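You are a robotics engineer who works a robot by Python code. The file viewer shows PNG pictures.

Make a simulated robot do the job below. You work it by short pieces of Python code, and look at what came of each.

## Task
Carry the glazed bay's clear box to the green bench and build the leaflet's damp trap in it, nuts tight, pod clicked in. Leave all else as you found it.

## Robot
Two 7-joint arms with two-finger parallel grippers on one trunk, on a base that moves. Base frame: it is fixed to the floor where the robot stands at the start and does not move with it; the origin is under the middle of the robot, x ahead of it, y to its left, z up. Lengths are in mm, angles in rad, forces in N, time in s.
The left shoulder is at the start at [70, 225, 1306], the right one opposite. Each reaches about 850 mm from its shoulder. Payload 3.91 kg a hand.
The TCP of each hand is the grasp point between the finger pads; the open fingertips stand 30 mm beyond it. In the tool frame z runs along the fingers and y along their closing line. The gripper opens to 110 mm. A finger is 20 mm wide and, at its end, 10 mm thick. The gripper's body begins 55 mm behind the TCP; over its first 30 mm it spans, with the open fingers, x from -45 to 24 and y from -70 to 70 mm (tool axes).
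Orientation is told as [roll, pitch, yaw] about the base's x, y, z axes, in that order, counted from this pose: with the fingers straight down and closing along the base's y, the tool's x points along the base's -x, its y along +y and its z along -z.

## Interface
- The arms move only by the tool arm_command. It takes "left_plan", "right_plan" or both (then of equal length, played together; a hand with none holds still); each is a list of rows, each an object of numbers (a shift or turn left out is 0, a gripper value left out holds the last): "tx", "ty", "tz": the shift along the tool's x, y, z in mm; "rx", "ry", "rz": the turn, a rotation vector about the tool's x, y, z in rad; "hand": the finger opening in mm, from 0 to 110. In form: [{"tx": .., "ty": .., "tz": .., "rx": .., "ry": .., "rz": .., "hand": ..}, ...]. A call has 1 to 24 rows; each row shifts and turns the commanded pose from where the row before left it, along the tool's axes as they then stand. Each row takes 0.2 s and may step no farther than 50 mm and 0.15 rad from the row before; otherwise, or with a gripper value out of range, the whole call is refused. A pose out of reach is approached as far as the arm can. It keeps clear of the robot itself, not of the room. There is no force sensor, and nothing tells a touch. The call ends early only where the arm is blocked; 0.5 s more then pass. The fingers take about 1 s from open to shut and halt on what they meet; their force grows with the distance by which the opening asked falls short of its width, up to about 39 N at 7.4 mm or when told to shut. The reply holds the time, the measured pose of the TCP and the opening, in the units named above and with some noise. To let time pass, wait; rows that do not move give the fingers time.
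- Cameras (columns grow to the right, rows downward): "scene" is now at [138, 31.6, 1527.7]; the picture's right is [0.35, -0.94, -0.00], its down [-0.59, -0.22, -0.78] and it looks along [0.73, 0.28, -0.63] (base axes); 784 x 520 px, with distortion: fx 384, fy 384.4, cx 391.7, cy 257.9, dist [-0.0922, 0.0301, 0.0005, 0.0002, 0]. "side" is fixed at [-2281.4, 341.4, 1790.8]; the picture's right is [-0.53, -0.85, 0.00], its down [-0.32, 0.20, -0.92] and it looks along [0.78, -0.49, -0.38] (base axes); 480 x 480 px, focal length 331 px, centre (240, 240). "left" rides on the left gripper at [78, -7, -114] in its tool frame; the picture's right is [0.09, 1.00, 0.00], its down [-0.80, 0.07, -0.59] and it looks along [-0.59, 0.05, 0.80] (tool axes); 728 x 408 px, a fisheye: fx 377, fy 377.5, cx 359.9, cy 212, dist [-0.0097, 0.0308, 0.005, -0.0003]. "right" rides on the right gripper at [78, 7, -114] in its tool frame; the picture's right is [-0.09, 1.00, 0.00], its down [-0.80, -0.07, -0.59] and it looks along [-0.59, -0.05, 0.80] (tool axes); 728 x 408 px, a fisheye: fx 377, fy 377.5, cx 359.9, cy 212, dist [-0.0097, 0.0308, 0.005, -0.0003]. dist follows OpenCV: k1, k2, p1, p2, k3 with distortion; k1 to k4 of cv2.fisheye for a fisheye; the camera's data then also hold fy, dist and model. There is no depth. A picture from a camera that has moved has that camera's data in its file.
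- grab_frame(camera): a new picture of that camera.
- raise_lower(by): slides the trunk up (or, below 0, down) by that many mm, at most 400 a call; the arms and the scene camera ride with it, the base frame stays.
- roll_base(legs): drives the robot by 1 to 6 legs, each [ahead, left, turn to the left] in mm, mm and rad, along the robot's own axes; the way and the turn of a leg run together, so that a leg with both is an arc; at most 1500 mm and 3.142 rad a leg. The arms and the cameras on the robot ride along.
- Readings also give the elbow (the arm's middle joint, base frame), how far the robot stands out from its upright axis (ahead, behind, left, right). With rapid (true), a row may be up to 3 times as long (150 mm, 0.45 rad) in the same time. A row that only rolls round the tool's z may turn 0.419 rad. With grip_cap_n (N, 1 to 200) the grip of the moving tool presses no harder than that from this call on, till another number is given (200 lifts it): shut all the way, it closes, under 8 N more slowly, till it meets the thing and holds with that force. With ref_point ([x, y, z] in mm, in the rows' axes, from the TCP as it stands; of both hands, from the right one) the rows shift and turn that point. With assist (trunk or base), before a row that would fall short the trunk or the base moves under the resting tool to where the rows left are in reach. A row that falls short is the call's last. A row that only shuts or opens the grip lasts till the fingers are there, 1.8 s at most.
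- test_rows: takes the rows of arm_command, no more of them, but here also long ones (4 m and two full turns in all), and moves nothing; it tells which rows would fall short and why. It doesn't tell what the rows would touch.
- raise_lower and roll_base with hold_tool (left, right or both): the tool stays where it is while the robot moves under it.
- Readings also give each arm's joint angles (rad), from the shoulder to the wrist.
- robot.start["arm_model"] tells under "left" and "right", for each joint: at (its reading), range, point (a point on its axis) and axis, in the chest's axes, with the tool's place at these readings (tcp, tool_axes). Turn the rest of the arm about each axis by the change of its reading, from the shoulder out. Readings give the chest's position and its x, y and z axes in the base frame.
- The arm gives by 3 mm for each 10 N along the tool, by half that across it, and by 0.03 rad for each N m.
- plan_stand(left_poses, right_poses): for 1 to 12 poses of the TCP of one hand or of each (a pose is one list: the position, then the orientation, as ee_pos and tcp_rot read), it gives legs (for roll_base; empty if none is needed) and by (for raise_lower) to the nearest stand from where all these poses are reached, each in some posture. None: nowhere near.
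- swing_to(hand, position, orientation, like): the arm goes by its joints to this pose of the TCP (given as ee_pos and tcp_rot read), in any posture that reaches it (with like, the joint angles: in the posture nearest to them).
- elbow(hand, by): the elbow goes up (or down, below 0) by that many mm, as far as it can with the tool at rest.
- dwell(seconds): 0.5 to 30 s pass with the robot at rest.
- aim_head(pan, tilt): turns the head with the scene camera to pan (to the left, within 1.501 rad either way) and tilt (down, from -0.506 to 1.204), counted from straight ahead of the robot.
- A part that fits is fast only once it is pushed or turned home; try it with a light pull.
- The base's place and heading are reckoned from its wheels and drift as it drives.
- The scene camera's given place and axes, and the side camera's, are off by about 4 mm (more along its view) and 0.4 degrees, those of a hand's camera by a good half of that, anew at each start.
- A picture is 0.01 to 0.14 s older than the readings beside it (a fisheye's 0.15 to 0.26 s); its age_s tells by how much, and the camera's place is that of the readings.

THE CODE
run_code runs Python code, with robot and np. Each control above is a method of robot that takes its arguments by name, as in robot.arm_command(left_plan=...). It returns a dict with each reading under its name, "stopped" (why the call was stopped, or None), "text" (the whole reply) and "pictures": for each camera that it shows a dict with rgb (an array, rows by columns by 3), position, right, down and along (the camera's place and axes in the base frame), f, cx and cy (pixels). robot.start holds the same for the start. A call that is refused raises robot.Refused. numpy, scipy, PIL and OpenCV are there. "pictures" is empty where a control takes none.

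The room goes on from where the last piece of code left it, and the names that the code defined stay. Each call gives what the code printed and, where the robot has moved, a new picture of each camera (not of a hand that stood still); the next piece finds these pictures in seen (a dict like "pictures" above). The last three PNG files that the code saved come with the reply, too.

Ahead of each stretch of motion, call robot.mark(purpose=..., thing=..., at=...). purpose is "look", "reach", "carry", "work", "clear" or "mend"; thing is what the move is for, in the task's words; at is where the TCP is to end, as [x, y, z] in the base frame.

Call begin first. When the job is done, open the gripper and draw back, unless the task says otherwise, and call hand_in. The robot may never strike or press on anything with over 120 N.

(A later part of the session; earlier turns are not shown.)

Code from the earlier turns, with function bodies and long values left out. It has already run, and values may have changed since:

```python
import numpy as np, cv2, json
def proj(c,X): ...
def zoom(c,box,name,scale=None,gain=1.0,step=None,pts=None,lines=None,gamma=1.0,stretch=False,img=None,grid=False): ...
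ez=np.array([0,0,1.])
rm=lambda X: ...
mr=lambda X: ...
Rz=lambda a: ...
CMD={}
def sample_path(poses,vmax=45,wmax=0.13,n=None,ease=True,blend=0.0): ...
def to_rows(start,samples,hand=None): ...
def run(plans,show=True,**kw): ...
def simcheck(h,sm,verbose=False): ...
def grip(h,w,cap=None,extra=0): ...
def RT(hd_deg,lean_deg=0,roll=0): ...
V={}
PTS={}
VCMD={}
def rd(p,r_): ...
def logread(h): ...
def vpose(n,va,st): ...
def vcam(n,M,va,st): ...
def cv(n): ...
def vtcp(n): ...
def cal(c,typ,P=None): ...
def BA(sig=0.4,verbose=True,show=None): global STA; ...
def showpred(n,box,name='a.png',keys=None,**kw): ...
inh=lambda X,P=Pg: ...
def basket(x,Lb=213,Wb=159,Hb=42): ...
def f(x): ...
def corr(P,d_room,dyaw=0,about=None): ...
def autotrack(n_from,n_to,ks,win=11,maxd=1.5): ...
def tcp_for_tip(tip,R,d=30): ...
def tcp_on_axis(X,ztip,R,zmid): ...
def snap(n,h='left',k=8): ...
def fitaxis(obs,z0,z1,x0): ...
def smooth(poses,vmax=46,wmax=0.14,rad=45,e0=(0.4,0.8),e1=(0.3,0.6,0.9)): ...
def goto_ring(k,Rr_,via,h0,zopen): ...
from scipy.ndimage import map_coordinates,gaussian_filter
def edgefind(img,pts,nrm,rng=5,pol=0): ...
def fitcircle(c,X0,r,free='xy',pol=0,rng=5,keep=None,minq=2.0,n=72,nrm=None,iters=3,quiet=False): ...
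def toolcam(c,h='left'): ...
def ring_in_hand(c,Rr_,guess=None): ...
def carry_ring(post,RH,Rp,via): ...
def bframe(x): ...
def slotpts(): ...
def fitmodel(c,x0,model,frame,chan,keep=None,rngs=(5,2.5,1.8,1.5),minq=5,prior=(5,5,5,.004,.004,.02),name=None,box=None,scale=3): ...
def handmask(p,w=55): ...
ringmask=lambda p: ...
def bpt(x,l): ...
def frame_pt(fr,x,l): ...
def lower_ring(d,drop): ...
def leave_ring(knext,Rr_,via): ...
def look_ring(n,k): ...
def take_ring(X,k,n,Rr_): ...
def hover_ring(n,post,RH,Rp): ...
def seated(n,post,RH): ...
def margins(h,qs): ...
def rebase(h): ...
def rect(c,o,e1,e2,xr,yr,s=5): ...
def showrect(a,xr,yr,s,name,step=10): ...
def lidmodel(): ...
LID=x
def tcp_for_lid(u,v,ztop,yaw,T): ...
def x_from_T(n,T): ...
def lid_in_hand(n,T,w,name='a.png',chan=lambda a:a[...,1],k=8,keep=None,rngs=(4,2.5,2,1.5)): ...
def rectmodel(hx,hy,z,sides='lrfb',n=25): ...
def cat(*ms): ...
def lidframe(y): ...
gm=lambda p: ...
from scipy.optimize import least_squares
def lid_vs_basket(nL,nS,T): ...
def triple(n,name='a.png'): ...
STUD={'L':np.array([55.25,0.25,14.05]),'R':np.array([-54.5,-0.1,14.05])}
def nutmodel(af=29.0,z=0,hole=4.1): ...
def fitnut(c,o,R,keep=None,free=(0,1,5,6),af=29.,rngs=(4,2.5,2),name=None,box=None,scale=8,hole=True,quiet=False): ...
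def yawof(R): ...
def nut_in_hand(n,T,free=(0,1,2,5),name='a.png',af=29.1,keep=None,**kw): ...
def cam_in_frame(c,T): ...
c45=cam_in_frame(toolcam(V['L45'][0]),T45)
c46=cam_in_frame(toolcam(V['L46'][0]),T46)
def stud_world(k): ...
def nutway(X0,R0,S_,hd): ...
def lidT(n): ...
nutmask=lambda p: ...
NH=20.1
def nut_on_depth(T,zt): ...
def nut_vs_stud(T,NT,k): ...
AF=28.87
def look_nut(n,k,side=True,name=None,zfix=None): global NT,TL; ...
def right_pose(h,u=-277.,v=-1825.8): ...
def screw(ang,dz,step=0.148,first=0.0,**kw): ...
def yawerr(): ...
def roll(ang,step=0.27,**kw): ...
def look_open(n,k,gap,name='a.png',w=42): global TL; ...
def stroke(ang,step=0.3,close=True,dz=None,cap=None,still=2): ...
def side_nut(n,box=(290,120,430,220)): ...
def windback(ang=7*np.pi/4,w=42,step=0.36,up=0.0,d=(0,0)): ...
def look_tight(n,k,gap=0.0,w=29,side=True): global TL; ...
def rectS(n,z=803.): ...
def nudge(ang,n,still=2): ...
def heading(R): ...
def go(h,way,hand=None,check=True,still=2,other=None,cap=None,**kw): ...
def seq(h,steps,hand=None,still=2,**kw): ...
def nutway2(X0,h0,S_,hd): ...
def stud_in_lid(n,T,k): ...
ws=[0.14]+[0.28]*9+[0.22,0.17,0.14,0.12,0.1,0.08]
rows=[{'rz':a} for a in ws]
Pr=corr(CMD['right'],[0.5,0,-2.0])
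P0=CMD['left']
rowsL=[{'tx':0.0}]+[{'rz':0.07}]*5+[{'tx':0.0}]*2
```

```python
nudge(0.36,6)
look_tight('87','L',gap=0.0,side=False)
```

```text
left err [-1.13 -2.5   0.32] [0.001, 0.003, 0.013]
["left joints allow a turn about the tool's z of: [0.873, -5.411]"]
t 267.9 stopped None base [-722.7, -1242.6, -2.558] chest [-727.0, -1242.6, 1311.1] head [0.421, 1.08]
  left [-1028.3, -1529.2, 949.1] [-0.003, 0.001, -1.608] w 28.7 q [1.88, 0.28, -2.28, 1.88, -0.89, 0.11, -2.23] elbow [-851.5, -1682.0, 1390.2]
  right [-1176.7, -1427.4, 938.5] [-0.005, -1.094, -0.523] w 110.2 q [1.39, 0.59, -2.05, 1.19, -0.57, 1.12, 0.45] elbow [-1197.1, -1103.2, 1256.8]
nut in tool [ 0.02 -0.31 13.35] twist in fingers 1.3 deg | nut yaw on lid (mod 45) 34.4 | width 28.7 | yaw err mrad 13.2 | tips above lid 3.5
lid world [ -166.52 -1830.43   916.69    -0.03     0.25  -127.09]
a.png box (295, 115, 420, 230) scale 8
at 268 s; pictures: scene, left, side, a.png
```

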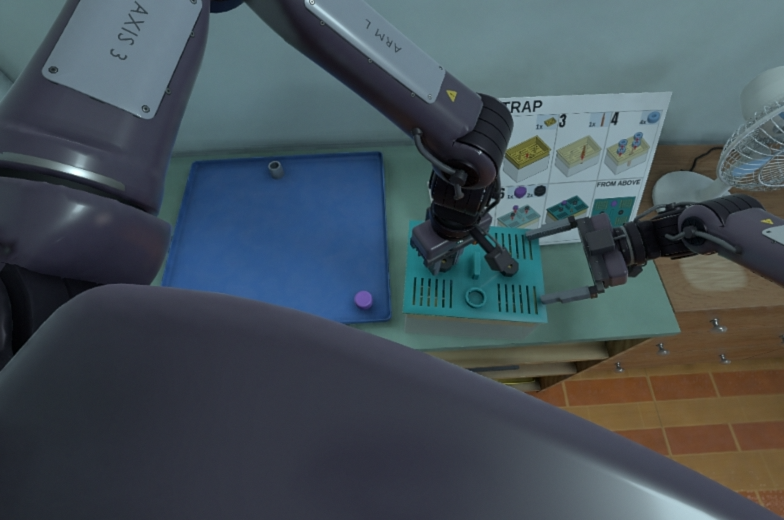

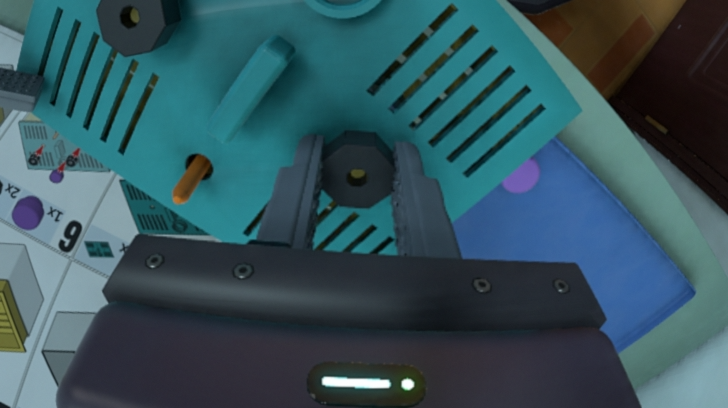

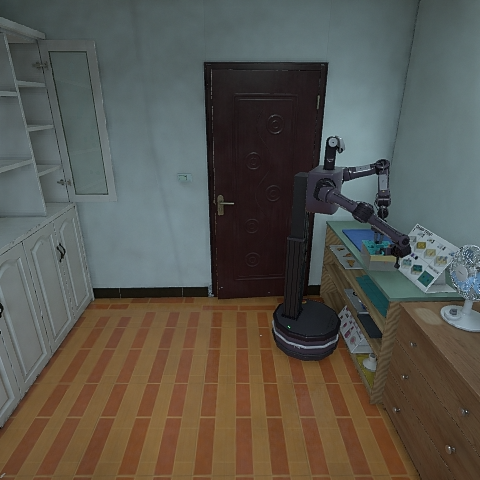

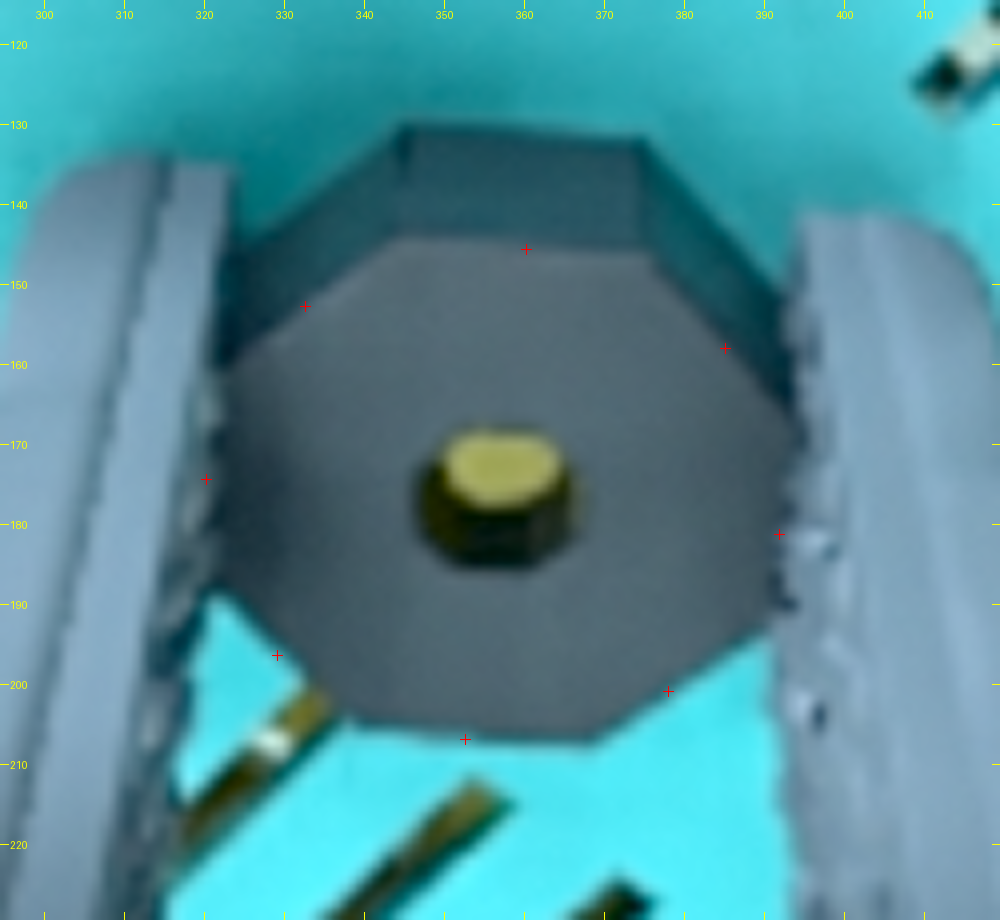

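```python
nudge(0.30,5)
look_tight('88','L',gap=0.0,side=False)
```

```text
left err [-1.23 -2.3   0.32] [-0.002, 0.001, 0.019]
["left joints allow a turn about the tool's z of: [0.524, -5.76]"]
t 269.4 stopped None base [-722.7, -1242.6, -2.558] chest [-726.4, -1243.8, 1312.0] head [0.421, 1.08]
  left [-1028.4, -1529.0, 949.1] [0.0, -0.002, -1.902] w 28.8 q [1.92, 0.26, -2.32, 1.89, -0.85, 0.13, -2.5] elbow [-857.9, -1673.5, 1396.7]
  right [-1176.8, -1427.4, 938.5] [-0.004, -1.093, -0.521] w 110.2 q [1.39, 0.6, -2.05, 1.19, -0.57, 1.12, 0.45] elbow [-1197.1, -1103.2, 1256.8]
nut in tool [ 0.02 -0.18 13.27] twist in fingers -0.9 deg | nut yaw on lid (mod 45) 20.0 | width 28.8 | yaw err mrad 19.2 | tips above lid 3.4
lid world [ -168.74 -1831.39   916.08     0.58     0.17  -132.26]
a.png box (295, 115, 420, 230) scale 8
at 269 s; pictures: scene, left, side, a.png
```

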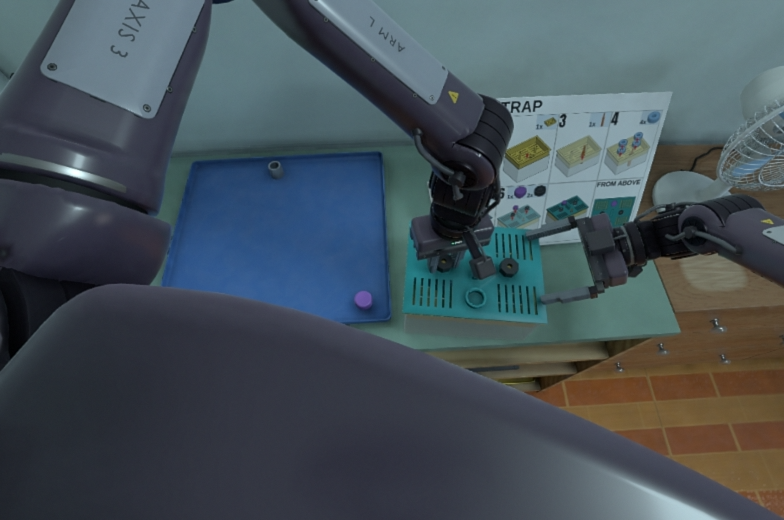

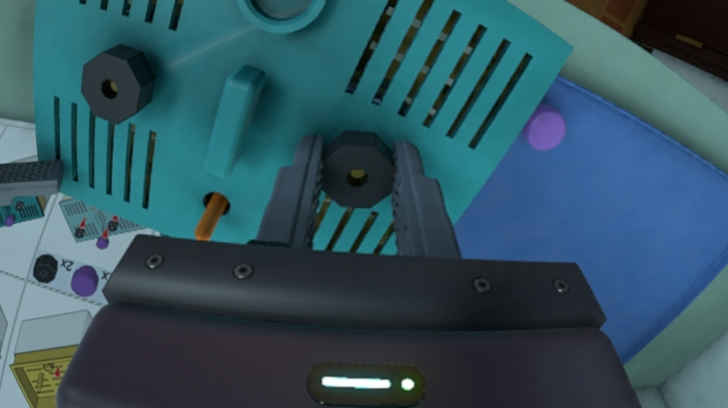

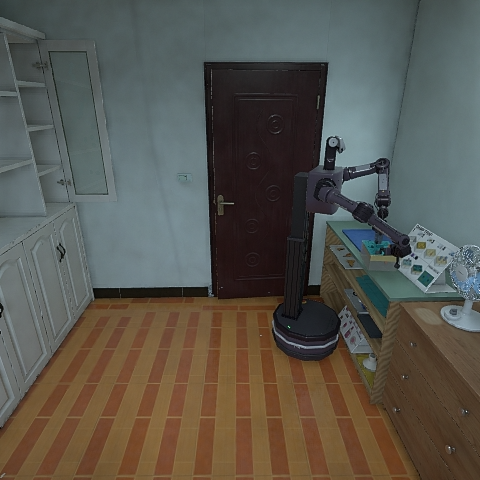

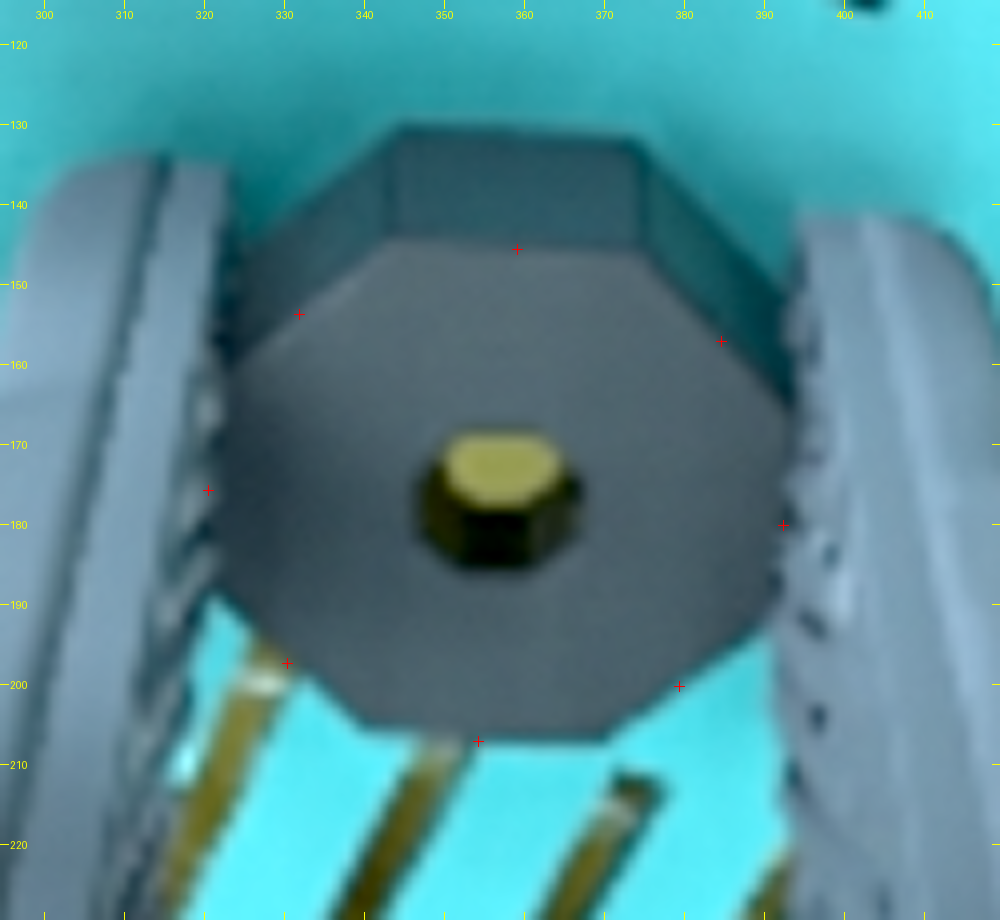

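```python
ct=toolcam(V['L88'][0]);Rr=TL[1]@Rz(np.pi).T
T2=fitnut(ct,TL[0]+Rr@np.r_[STUD['R'][:2],NH-0.6],Rr@Rz(np.radians(-1.8)),free=(0,1,5),af=AF,rngs=(3,2.5,2),name='a.png')
b=Rr.T@T2[1][:,0];ynut=np.degrees(np.arctan2(b[1],b[0]));pn=Rr.T@(T2[0]-TL[0]);print('right nut on lid',pn,ynut)
LW=np.array([-168.3,-1831.0,916.,0,0,-0.129])
P0=CMD['left'];X0=rm(P0[0]);hnow=heading(P0[1])-360;print('heading now',hnow)
# flat normals in the room, mod 45
fl=(ynut+np.degrees(LW[5]))%45;hd=fl+45*np.round((-375-fl)/45);print(fl,hd)
XN=np.array([-223.5+0.3,-1824.5+0.3]);print(rm(bpt(LW,pn)), 'first time cmd', rm(VCMD['L75'][0]),'now cmd',X0,'stud L',rm(stud_world('L')))
```

```text
nut fit d [-0.42 -0.24  0.  ] rot [ 0.    0.   -0.26] af 28.87 hole r 4.14 n 63 med 0.21
a.png box (54, 33, 164, 143) scale 8
right nut on lid [-54.93  -0.33  19.5 ] -2.0566506397239097
heading now -439.7117646079847
35.55219380308847 -369.44780619691153
[ -222.82 -1824.26   935.5 ] first time cmd [ -224.3  -1824.46   949.61] now cmd [ -114.45 -1836.51   948.78] stud L [ -113.8  -1838.37   930.05]
at 269 s; pictures: a.png
```

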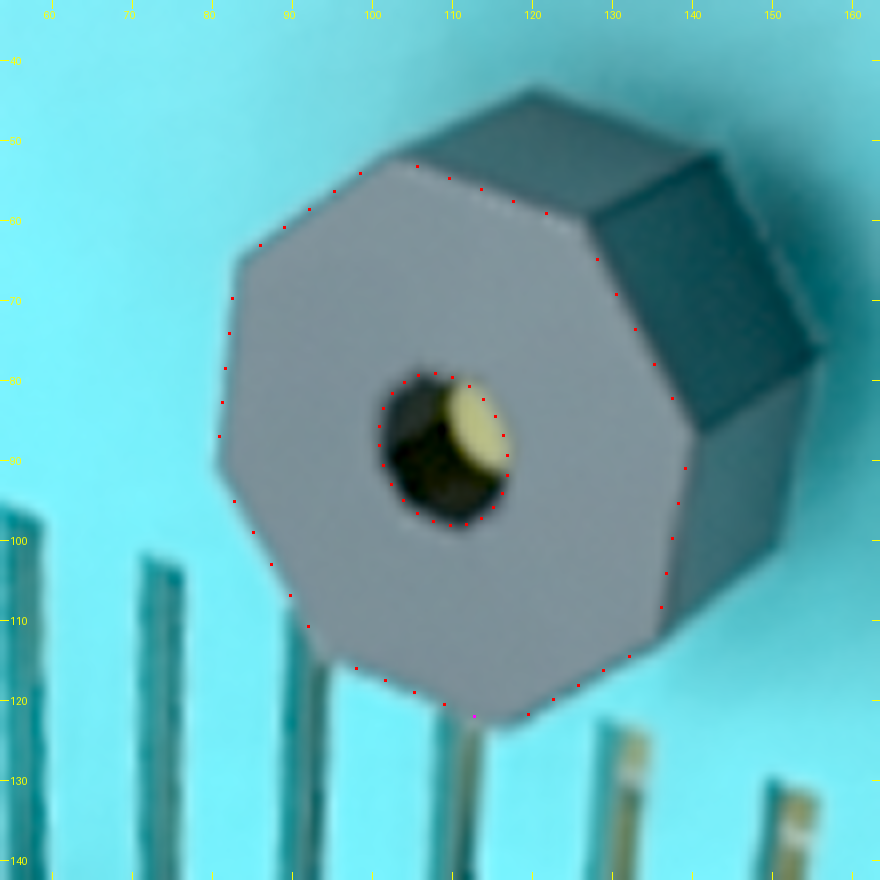

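```python
tx,ty=-223.3,-1823.6
robot.mark(purpose="reach",thing="black nut (right one)",at=mr([tx,ty,950.]).tolist())
grip('left',44)
way=[(mr([X0[0],X0[1],992.]),RT(hnow+8)),(mr([tx,ty,992.]),RT(hd-5)),(mr([tx,ty,950.3]),RT(hd))]
go('left',way,rad=20)
look_tight('89','R',gap=-0.6,w=44,side=False)
```

```text
left width 43.7 stopped None [-1028.0, -1528.2, 950.2] [-0.001, 0.0, -1.922]
left sim end [1.71, 0.02, -2.08, 1.48, -1.07, 0.18, -1.37] miss 0.0 clear (95, 'leaf2', 23) elbow [ -911.92 -1618.68  1344.45]
margins [0.99 0.42 0.26 0.61 0.36 1.77 0.53]
left err [-0.14 -3.67  2.3 ] [0.002, 0.001, 0.001]
["left joints allow a turn about the tool's z of: [1.92, -4.538]"]
t 272.9 stopped None base [-722.7, -1242.6, -2.558] chest [-726.1, -1241.6, 1311.7] head [0.421, 1.08]
  left [-1114.7, -1464.2, 952.6] [0.001, 0.002, -0.694] w 43.7 q [1.71, 0.04, -2.06, 1.51, -1.09, 0.17, -1.37] elbow [-908.8, -1625.7, 1342.4]
  right [-1177.2, -1427.1, 939.5] [-0.004, -1.094, -0.522] w 110.2 q [1.39, 0.59, -2.05, 1.19, -0.57, 1.12, 0.45] elbow [-1197.1, -1103.2, 1256.8]
nut in tool [ 0.73  0.22 17.33] twist in fingers 0.3 deg | nut yaw on lid (mod 45) 42.3 | width 43.7 | yaw err mrad 0.9 | tips above lid 6.8
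lid world [ -169.   -1829.85   915.       2.27     7.2   -120.31]
a.png box (295, 115, 420, 230) scale 8
at 273 s; pictures: scene, left, side, a.png
```

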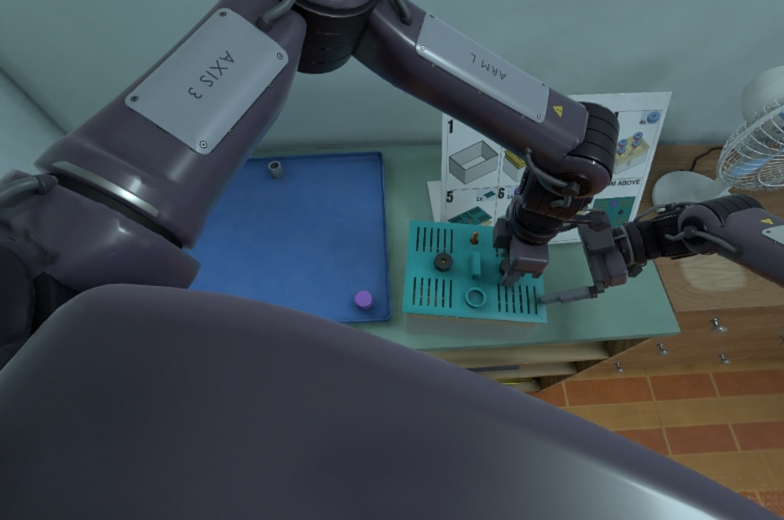

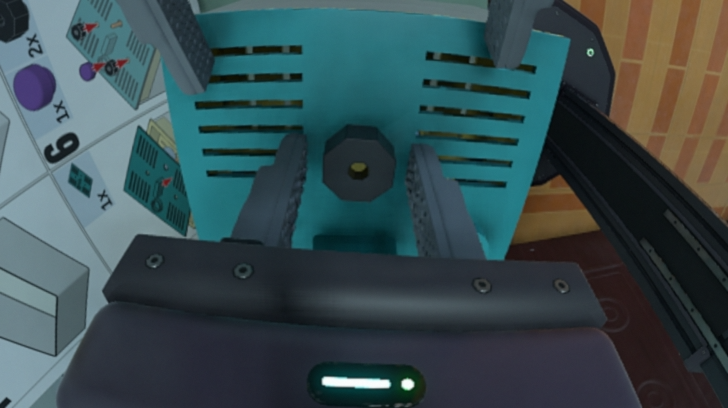

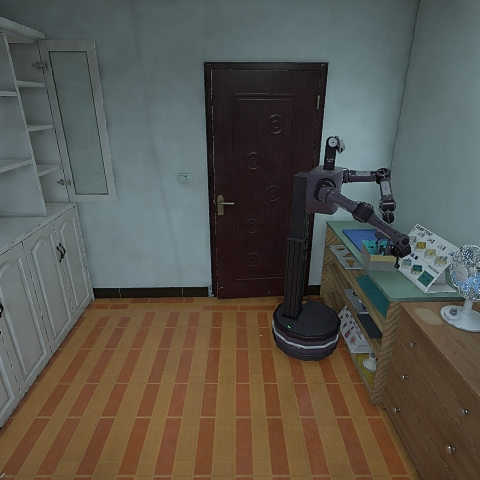

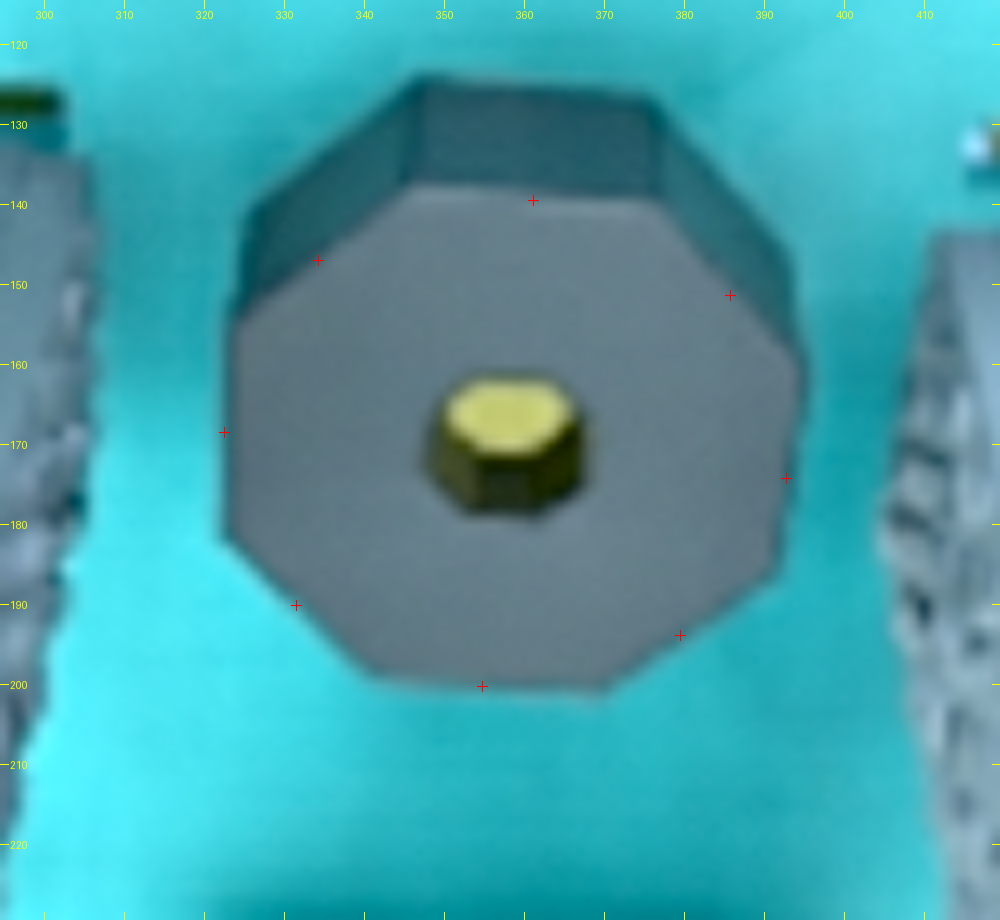

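```python
P0=CMD['left'];Pr=corr(CMD['right'],[0.3,0,-1.5])
robot.mark(purpose="work",thing="black nut (tighten)",at=(P0[0]-ez*2).tolist())
rowsL=[{'tz':2.0,'hand':36.0},{'hand':0.0},{'tx':0.0}]+[{'rz':0.065}]*4+[{'tx':0.0}]*2
r=run({'left':(rowsL,[(P0[0]-ez*2,P0[1]@Rz(0.26))]),'right':(to_rows(CMD['right'],[Pr]),[Pr])})
LW=np.array([-168.7,-1830.4,916.,0,0,-0.123])
look_tight('90','R',gap=-0.6,side=False)
```

```text
left err [-0.94 -2.77  2.2 ] [-0.004, -0.002, 0.026]
right err [-0.61 -1.26  6.59] [-0.01, -0.013, 0.006]
["left joints allow a turn about the tool's z of: [1.745, -4.712]", "right joints allow a turn about the tool's z of: [3.142, -4.189]"]
t 275.2 stopped None base [-722.7, -1242.6, -2.558] chest [-725.2, -1241.6, 1311.7] head [0.421, 1.08]
  left [-1115.5, -1463.3, 950.5] [-0.001, -0.004, -0.929] w 29.0 q [1.74, 0.01, -2.11, 1.5, -1.05, 0.19, -1.58] elbow [-914.3, -1620.3, 1351.4]
  right [-1177.7, -1427.7, 937.7] [-0.005, -1.099, -0.52] w 110.2 q [1.39, 0.59, -2.05, 1.18, -0.57, 1.13, 0.44] elbow [-1197.2, -1103.7, 1254.3]
nut in tool [ 0.24 -0.02 15.3 ] twist in fingers -4.6 deg | nut yaw on lid (mod 45) 34.1 | width 29.0 | yaw err mrad 25.9 | tips above lid 4.8
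lid world [ -169.44 -1832.19   915.36    -0.23     9.53  -124.76]
a.png box (295, 115, 420, 230) scale 8
at 275 s; pictures: scene, left, side, a.png
```

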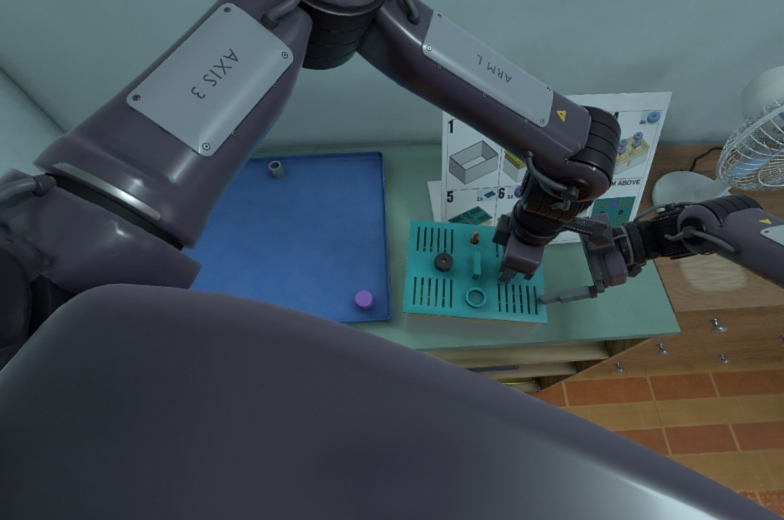

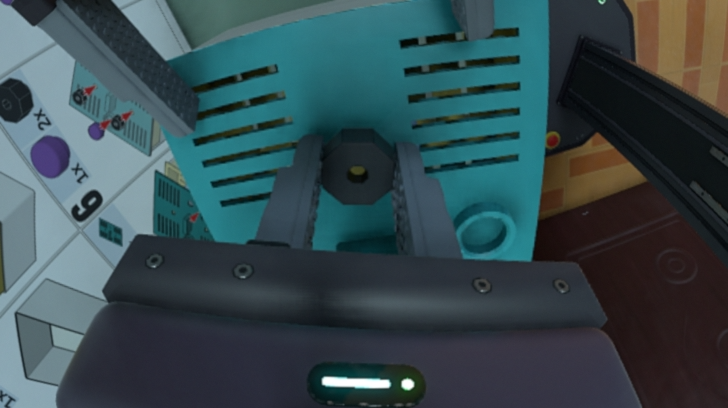

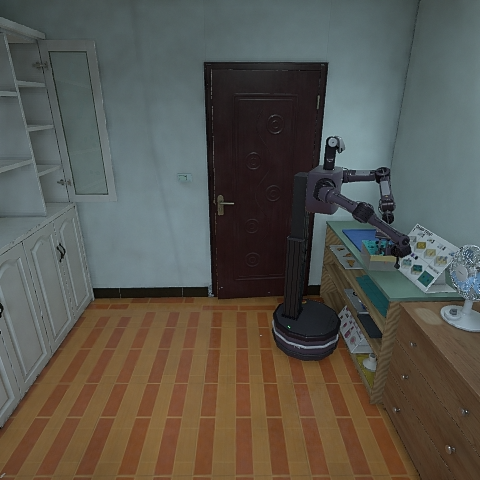

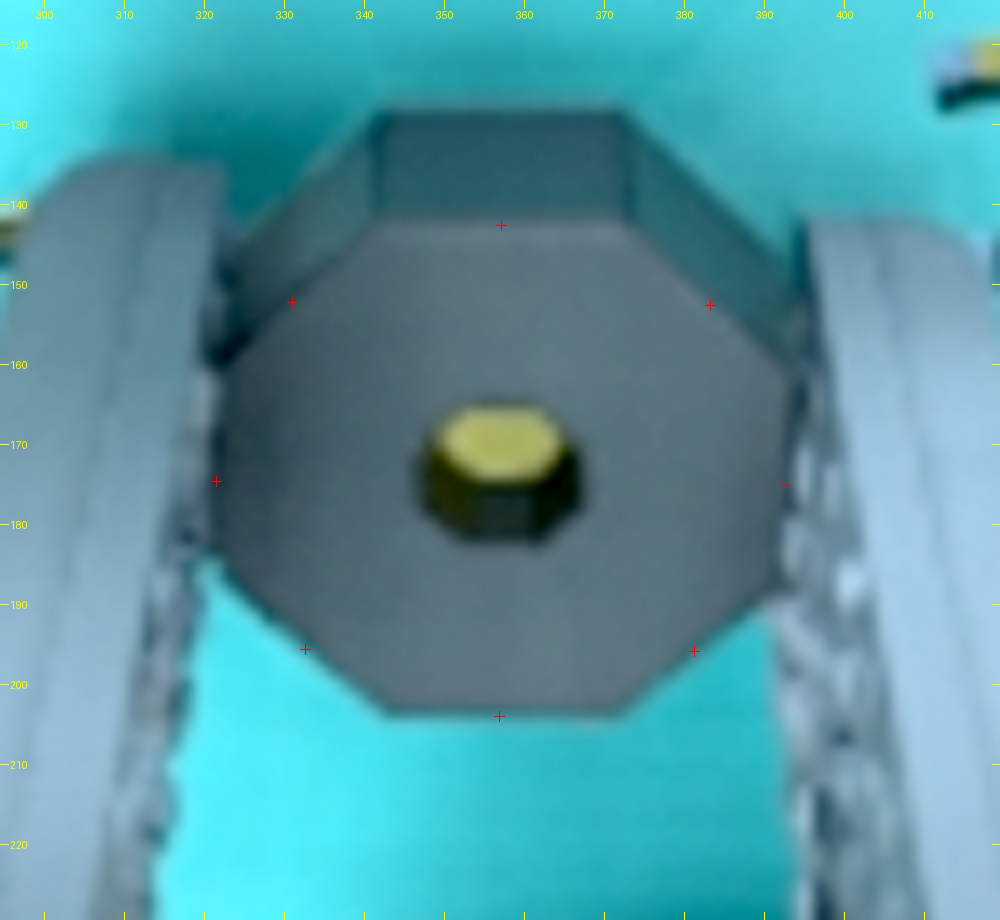

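```python
P0=CMD['left'];X0=rm(P0[0]);h0=heading(P0[1])-360;print(h0)
robot.mark(purpose="clear",thing="black nut",at=mr([X0[0],X0[1],1000.]).tolist())
grip('left',46)
X=rm(PTS['pod']);Rpod=RT(-185)
way=[(mr([X0[0],X0[1],1000.]),RT(h0+8)),(mr([-90,-1870,1000.]),RT(h0+105)),(mr([X[0]+3,X[1]-20,965.]),RT(-205)),(mr([X[0],X[1],900.]),Rpod),(mr([X[0],X[1],874.]),Rpod)]
sm=smooth([P0]+way,rad=40);qs=simcheck('left',sm);print(margins('left',qs),len(sm))
for p,R in sm: print(rm(p).round(),round(heading(R)),end=' | ')
rows=to_rows(P0,sm[1::2]+[sm[-1]]);print(robot.test_rows(left_plan=rows)['text'])
```

```text
-384.34470887031296
left width 46.3 stopped None [-1114.2, -1462.2, 948.9] [-0.002, -0.003, -0.953]
left sim end [1.36, 0.88, -1.98, 2.03, -1.1, -0.37, 1.47] miss 0.1 clear (38, 'bench', 26) elbow [ -701.79 -1756.46  1260.78]
[1.16 0.42 0.48 0.36 0.15 1.64 1.44] 28
[ -223. -1824.   966.] -22 | [ -213. -1827.   994.] -15 | [ -207. -1829.   997.] -8 | [ -199. -1832.   999.] 0 | [ -189. -1835.  1000.] 8 | [ -179. -1839.  1000.] 16 | [ -168. -1843.  1000.] 24 | [ -157. -1847.  1000.] 32 | [ -146. -1850.  1000.] 40 | [ -135. -1854.  1000.] 48 | [ -124. -1858.  1000.] 56 | [ -114. -1861.  1000.] 64 | [ -103. -1863.   999.] 71 | [  -92. -1864.   998.] 79 | [  -79. -1865.   996.] 87 | [  -67. -1864.   993.] 95 | [  -54. -1861.   989.] 103 | [  -41. -1858.   986.] 111 | [  -28. -1855.   982.] 119 | [  -16. -1852.   978.] 127 | [   -3. -1849.   975.] 135 | [    8. -1846.   970.] 143 | [   16. -1842.   964.] 150 | [   25. -1837.   952.] 158 | [   28. -1829.   929.] 166 | [   27. -1824.   909.] 173 | [   27. -1821.   888.] 175 | [   27. -1821.   874.] 175 | every row is in reach
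at 277 s; pictures: scene, left, side
```

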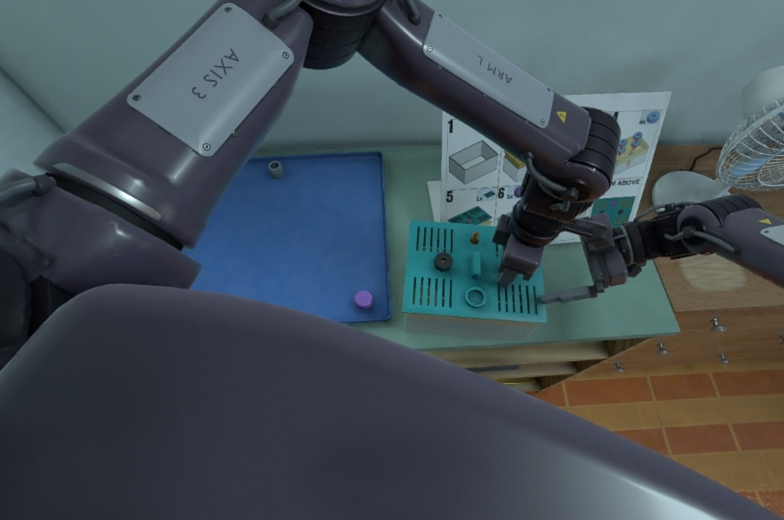

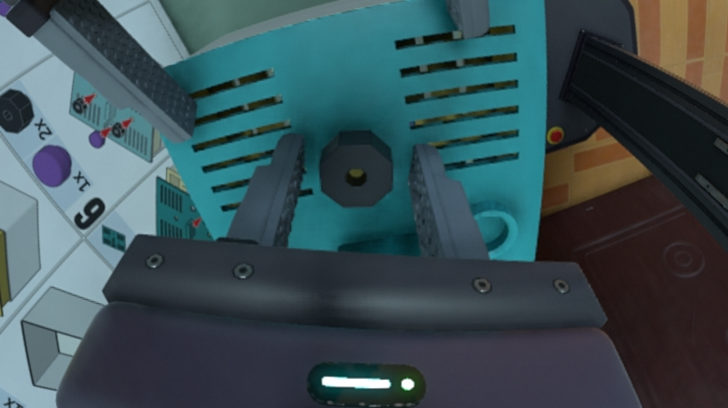

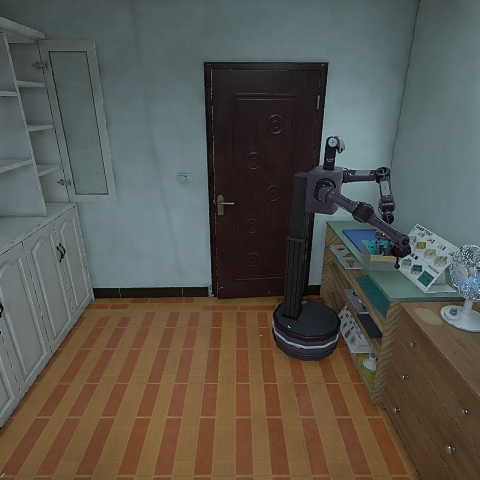

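```python
Rpod=RT(-367)
way=[(mr([X0[0],X0[1],1000.]),RT(h0+2)),(mr([-40,-1850,998.]),RT(h0+12)),(mr([X[0],X[1]-4,945.]),Rpod),(mr([X[0],X[1],876.]),Rpod)]
sm=smooth([P0]+way,rad=40)
for p,R in sm: print(rm(p).round(),end=' | ')
Pr=corr(CMD['right'],[0,0,5.0]);smR=sample_path([CMD['right'],Pr],n=2,ease=False)
robot.mark(purpose="reach",thing="purple pod",at=mr([X[0],X[1],843.5]).tolist())
go('left',way,rad=40,other={'right':(to_rows(CMD['right'],smR),smR)})
snap('L91',k=8);cL=cv('L91')
zoom(V['L91'][0],(300,85,420,205),'a.png',stretch=True,grid=True,scale=8,pts=proj(cL,[PTS['pod']]))
print(rm(vtcp('L91')[0]))
```

```text
[ -223. -1824.   965.] | [ -212. -1825.   994.] | [ -172. -1831.   999.] | [ -131. -1837.   999.] | [  -90. -1843.   999.] | [  -49. -1846.   994.] | [  -12. -1840.   976.] | [   16. -1828.   948.] | [   27. -1823.   913.] | [   27. -1821.   888.] | [   27. -1821.   876.] | left sim end [1.67, 0.73, -2.36, 2.06, -0.87, -0.25, -1.59] miss 0.1 clear (40, 'bench', 26) elbow [ -747.19 -1749.95  1320.61]
margins [1.05 0.42 0.2  0.34 0.36 1.76 1.4 ]
left err [-1.41 -1.52  0.5 ] [0.002, -0.003, -0.003]
right err [ 1.19 -0.46  3.09] [-0.004, -0.005, 0.004]
["left joints allow a turn about the tool's z of: [1.396, -4.712]", "right joints allow a turn about the tool's z of: [3.142, -4.189]"]
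t 280.0 stopped None base [-722.7, -1242.6, -2.558] chest [-725.8, -1243.6, 1310.2] head [0.421, 1.08]
  left [-898.6, -1586.0, 876.5] [0.003, -0.001, -0.655] w 46.3 q [1.55, 0.81, -2.2, 2.07, -1.0, -0.31, -1.64] elbow [-725.2, -1761.1, 1294.7]
  right [-1175.9, -1426.9, 939.2] [-0.002, -1.089, -0.524] w 110.2 q [1.4, 0.6, -2.06, 1.2, -0.57, 1.11, 0.45] elbow [-1197.1, -1101.7, 1256.6]
a.png box (300, 85, 420, 205) scale 8
[   26.89 -1822.85   877.84]
at 280 s; pictures: scene, left, side, a.png
```

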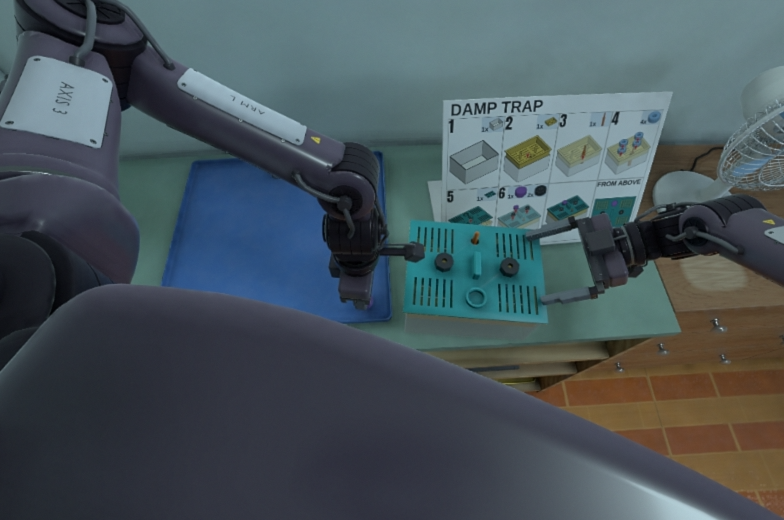

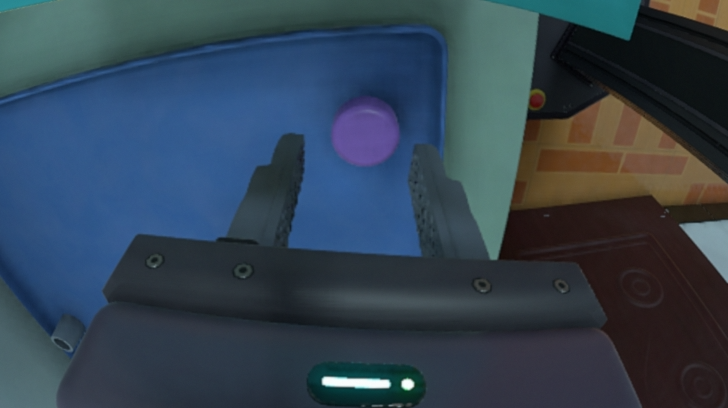

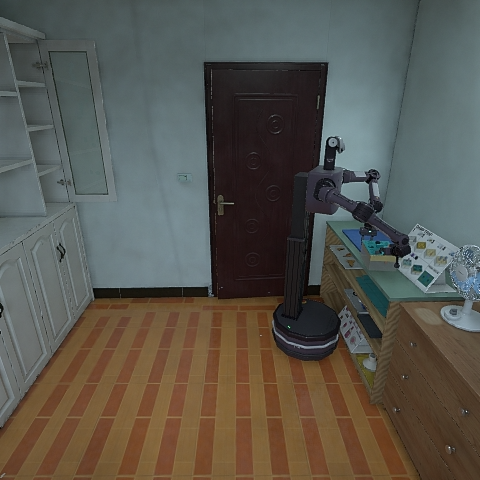

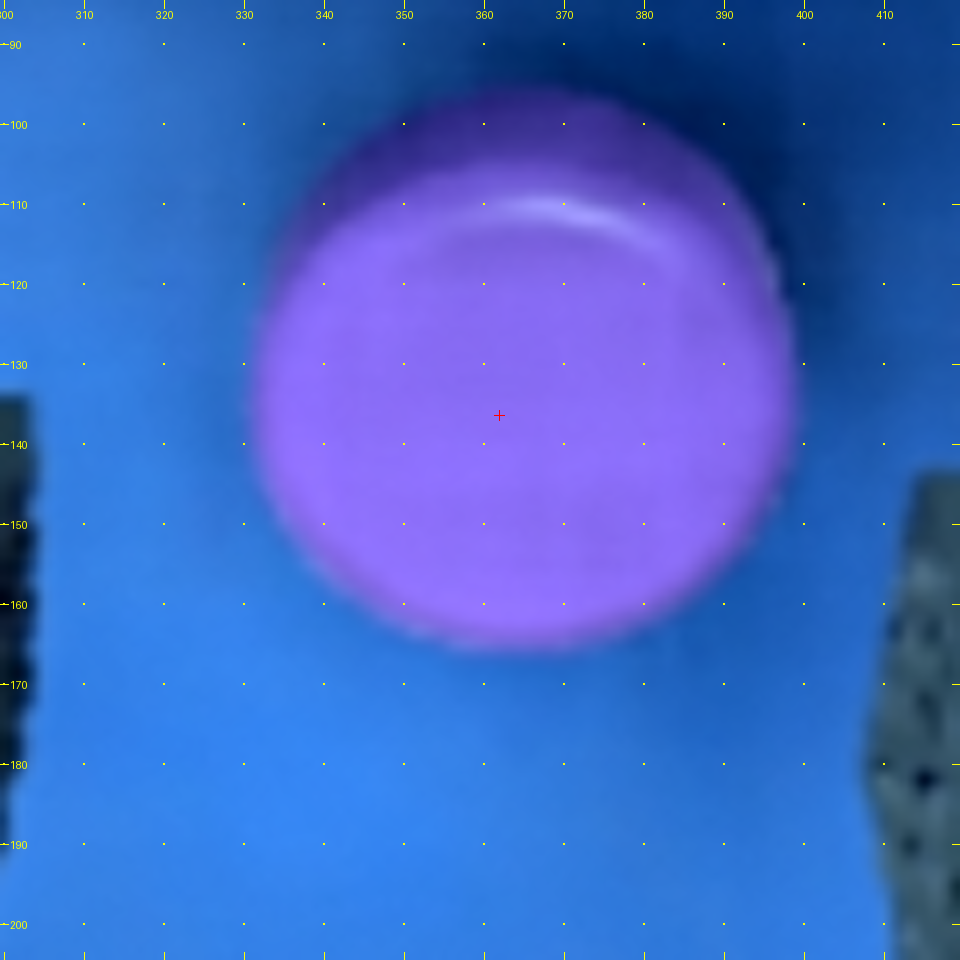

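```python
TH_=np.linspace(0,2*np.pi,96,endpoint=False)
def podpts(o,nz,R_,h,rf,rb=1.0):
    "surface rings of the head; o is the centre of the top face"
    e1=np.cross(nz,[0.,1,0]);e1/=np.linalg.norm(e1);e2=np.cross(nz,e1);U=np.cos(TH_)[:,None]*e1+np.sin(TH_)[:,None]*e2
    prof=[(R_-rf+rf*np.sin(a),-rf+rf*np.cos(a)) for a in np.linspace(0,np.pi/2,7)]+[(R_,-h+rb),(R_-rb,-h)]
    return np.concatenate([o+U*r_+nz*z_ for r_,z_ in prof])
DIRS=np.c_[np.cos(np.linspace(0,2*np.pi,60,endpoint=False)),np.sin(np.linspace(0,2*np.pi,60,endpoint=False))]
def support(c,P):
    p=proj(c,P);s=p@DIRS.T;return s.max(0),p[s.argmax(0)]
def podedges(c,P,rng,keep=None,chan=lambda a:a[...,0]):
    img=gaussian_filter(chan(c['rgb'].astype(float)),0.6)[...,None].repeat(3,2);s,p=support(c,P)
    q,w=edgefind(img,p,DIRS,rng,-1);m=w>2
    if keep is not None: m&=keep(p)
    return (q*DIRS).sum(1),m
o,R=bframe(LID);p0=R.T@(PTS['pod']-o)
views=[(c45,None,True),(c46,lambda p:p[:,0]<112,True)]+[(cv(n),None,False) for n in('L91','L52','L76','L82')]
x=np.r_[p0,16.5,15,3,np.zeros(2*4)]
def podP(x,i):
    if views[i][2]: return podpts(x[:3],ez,*x[3:6])
    return podpts(np.r_[PTS['pod'][:2]+x[6+2*(i-2):][:2],807.8+x[2]],ez,*x[3:6])
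for rng in(6,4,2.5,2):
    E=[podedges(v[0],podP(x,i),rng,v[1]) for i,v in enumerate(views)]
    s=least_squares(lambda x:np.concatenate([(support(v[0],podP(x,i))[0]-E[i][0])[E[i][1]] for i,v in enumerate(views)]),x,loss='cauchy',f_scale=0.4);x=s.x
print('top above lid-top level',x[2],'R,h,fillet',x[3:6],'offsets',x[6:],'med',np.median(np.abs(s.fun)))
POD=x[3:6].copy();podtop=807.8+x[2]
Pv=vtcp('L91');pw=np.r_[PTS['pod'][:2]+x[6:8],podtop];print('pod in tool',Pv[1].T@(pw-Pv[0]),'room d',rm(pw-Pv[0]))
zoom(c45,(80,170,150,245),'a.png',stretch=True,scale=12,pts=support(c45,podP(x,0))[1],gamma=0.7)
# socket from L45, L81, L79
def sockfit(c,T,z=7.):
    Rr=T[1]@Rz(np.pi).T
    for r0,pol in((16.7,0),(13.8,0),(12.3,0)):
        s_,r_=fitcircle(c,T[0]+Rr@np.array([0,55.5,z]),r0,'xyr',pol=pol,rng=1.5,nrm=Rr[:,2],quiet=True);print('  ring',r0,Rr.T@(s_-T[0]),round(r_,2))
zoom(V['L81'][0],(145,65,240,160),'b.png',stretch=True,scale=10,grid=True)
zoom(V['R75'][0],(395,125,465,165),'c.png',stretch=True,scale=14,grid=True)
```

```text
top above lid-top level 19.9514381182221 R,h,fillet [16.84 16.18  3.92] offsets [ 1.12  1.08  0.4   1.48 -1.24  1.66 -0.75  0.36] med 0.16164245077564487
pod in tool [ 0.18  3.59 50.1 ] room d [  0.43   3.69 -50.09]
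a.png box (80, 170, 150, 245) scale 12
b.png box (145, 65, 240, 160) scale 10
c.png box (395, 125, 465, 165) scale 14
at 280 s; pictures: a.png, b.png, c.png
```

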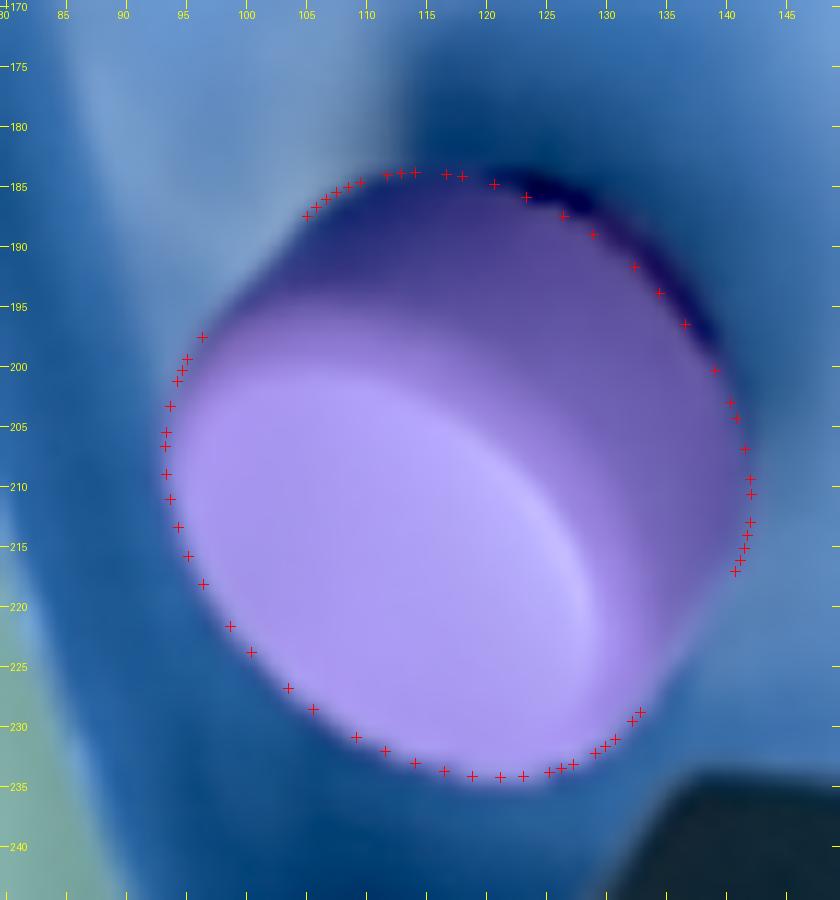

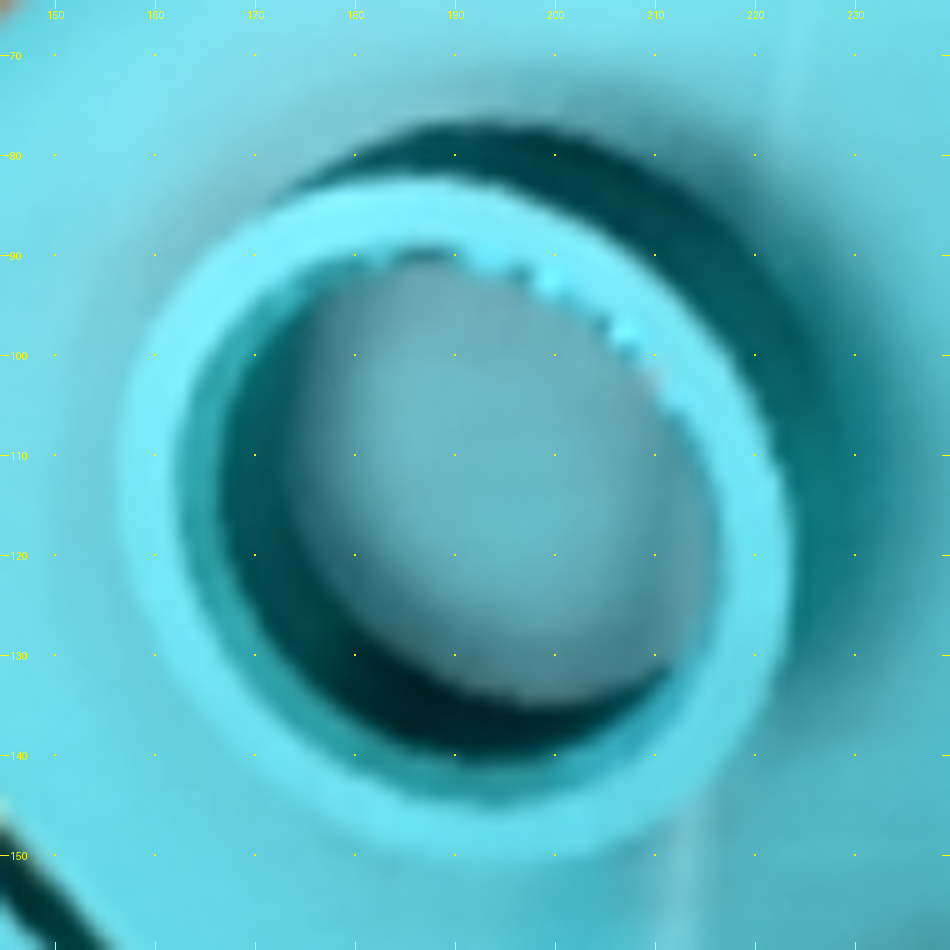

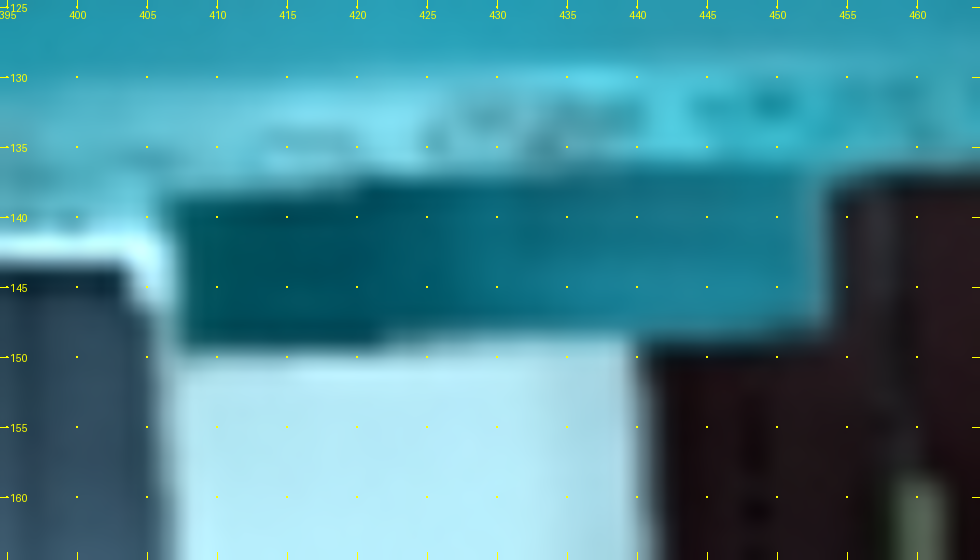

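```python
P0=CMD['left'];P1=corr(P0,[0.4,3.5,-12]);P2=corr(P0,[0.4,3.5,-34.0])
go('left',[P1,P2],hand=lambda sm:list(np.linspace(46,44,len(sm))))
def pod_in_hand(n,p0,free=(0,1,2),keep=None,name='a.png',rngs=(8,4,2.5,2)):
    ct=toolcam(V[n][0]);x=np.array(p0,float);nz=np.array([0,0,-1.]);free=list(free)
    for rng in rngs:
        E=podedges(ct,podpts(x,nz,*POD),rng,keep)
        def f(y):
            xx=x.copy();xx[free]=y;return (support(ct,podpts(xx,nz,*POD))[0]-E[0])[E[1]]
        s=least_squares(f,x[free],loss='cauchy',f_scale=0.4);x[free]=s.x
    print('pod top in tool',x,'n',E[1].sum(),'med',round(float(np.median(np.abs(s.fun))),2))
    if name: zoom(ct,(295,110,420,230),name,stretch=True,scale=7,pts=support(ct,podpts(x,nz,*POD))[1][E[1]],gamma=0.8)
    return x
snap('L92',k=8);PH=pod_in_hand('L92',[0,0,16.]);print(rm(vtcp('L92')[0]))
```

```text
left sim end [1.46, 0.77, -2.22, 1.98, -0.91, -0.34, -1.68] miss 0.0 clear (6, 'bench', 26) elbow [ -735.76 -1753.72  1273.88]
margins [1.44 1.17 0.34 0.46 0.49 1.66 1.32]
left err [-0.02 -1.53  0.9 ] [-0.004, -0.001, -0.005]
["left joints allow a turn about the tool's z of: [1.396, -4.887]"]
t 281.5 stopped None base [-722.7, -1242.6, -2.558] chest [-725.9, -1243.5, 1310.6] head [0.421, 1.08]
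  left [-895.1, -1583.2, 842.9] [-0.003, -0.003, -0.657] w 44.4 q [1.41, 0.8, -2.15, 1.99, -0.96, -0.38, -1.7] elbow [-726.3, -1756.6, 1266.6]
  right [-1176.0, -1426.8, 939.2] [-0.002, -1.089, -0.524] w 110.2 q [1.4, 0.6, -2.06, 1.2, -0.57, 1.11, 0.45] elbow [-1197.1, -1101.7, 1256.6]
pod top in tool [ 0.42 -1.13 14.78] n 55 med 0.21
a.png box (295, 110, 420, 230) scale 7
[   27.89 -1818.6    843.26]
at 282 s; pictures: scene, left, side, a.png
```

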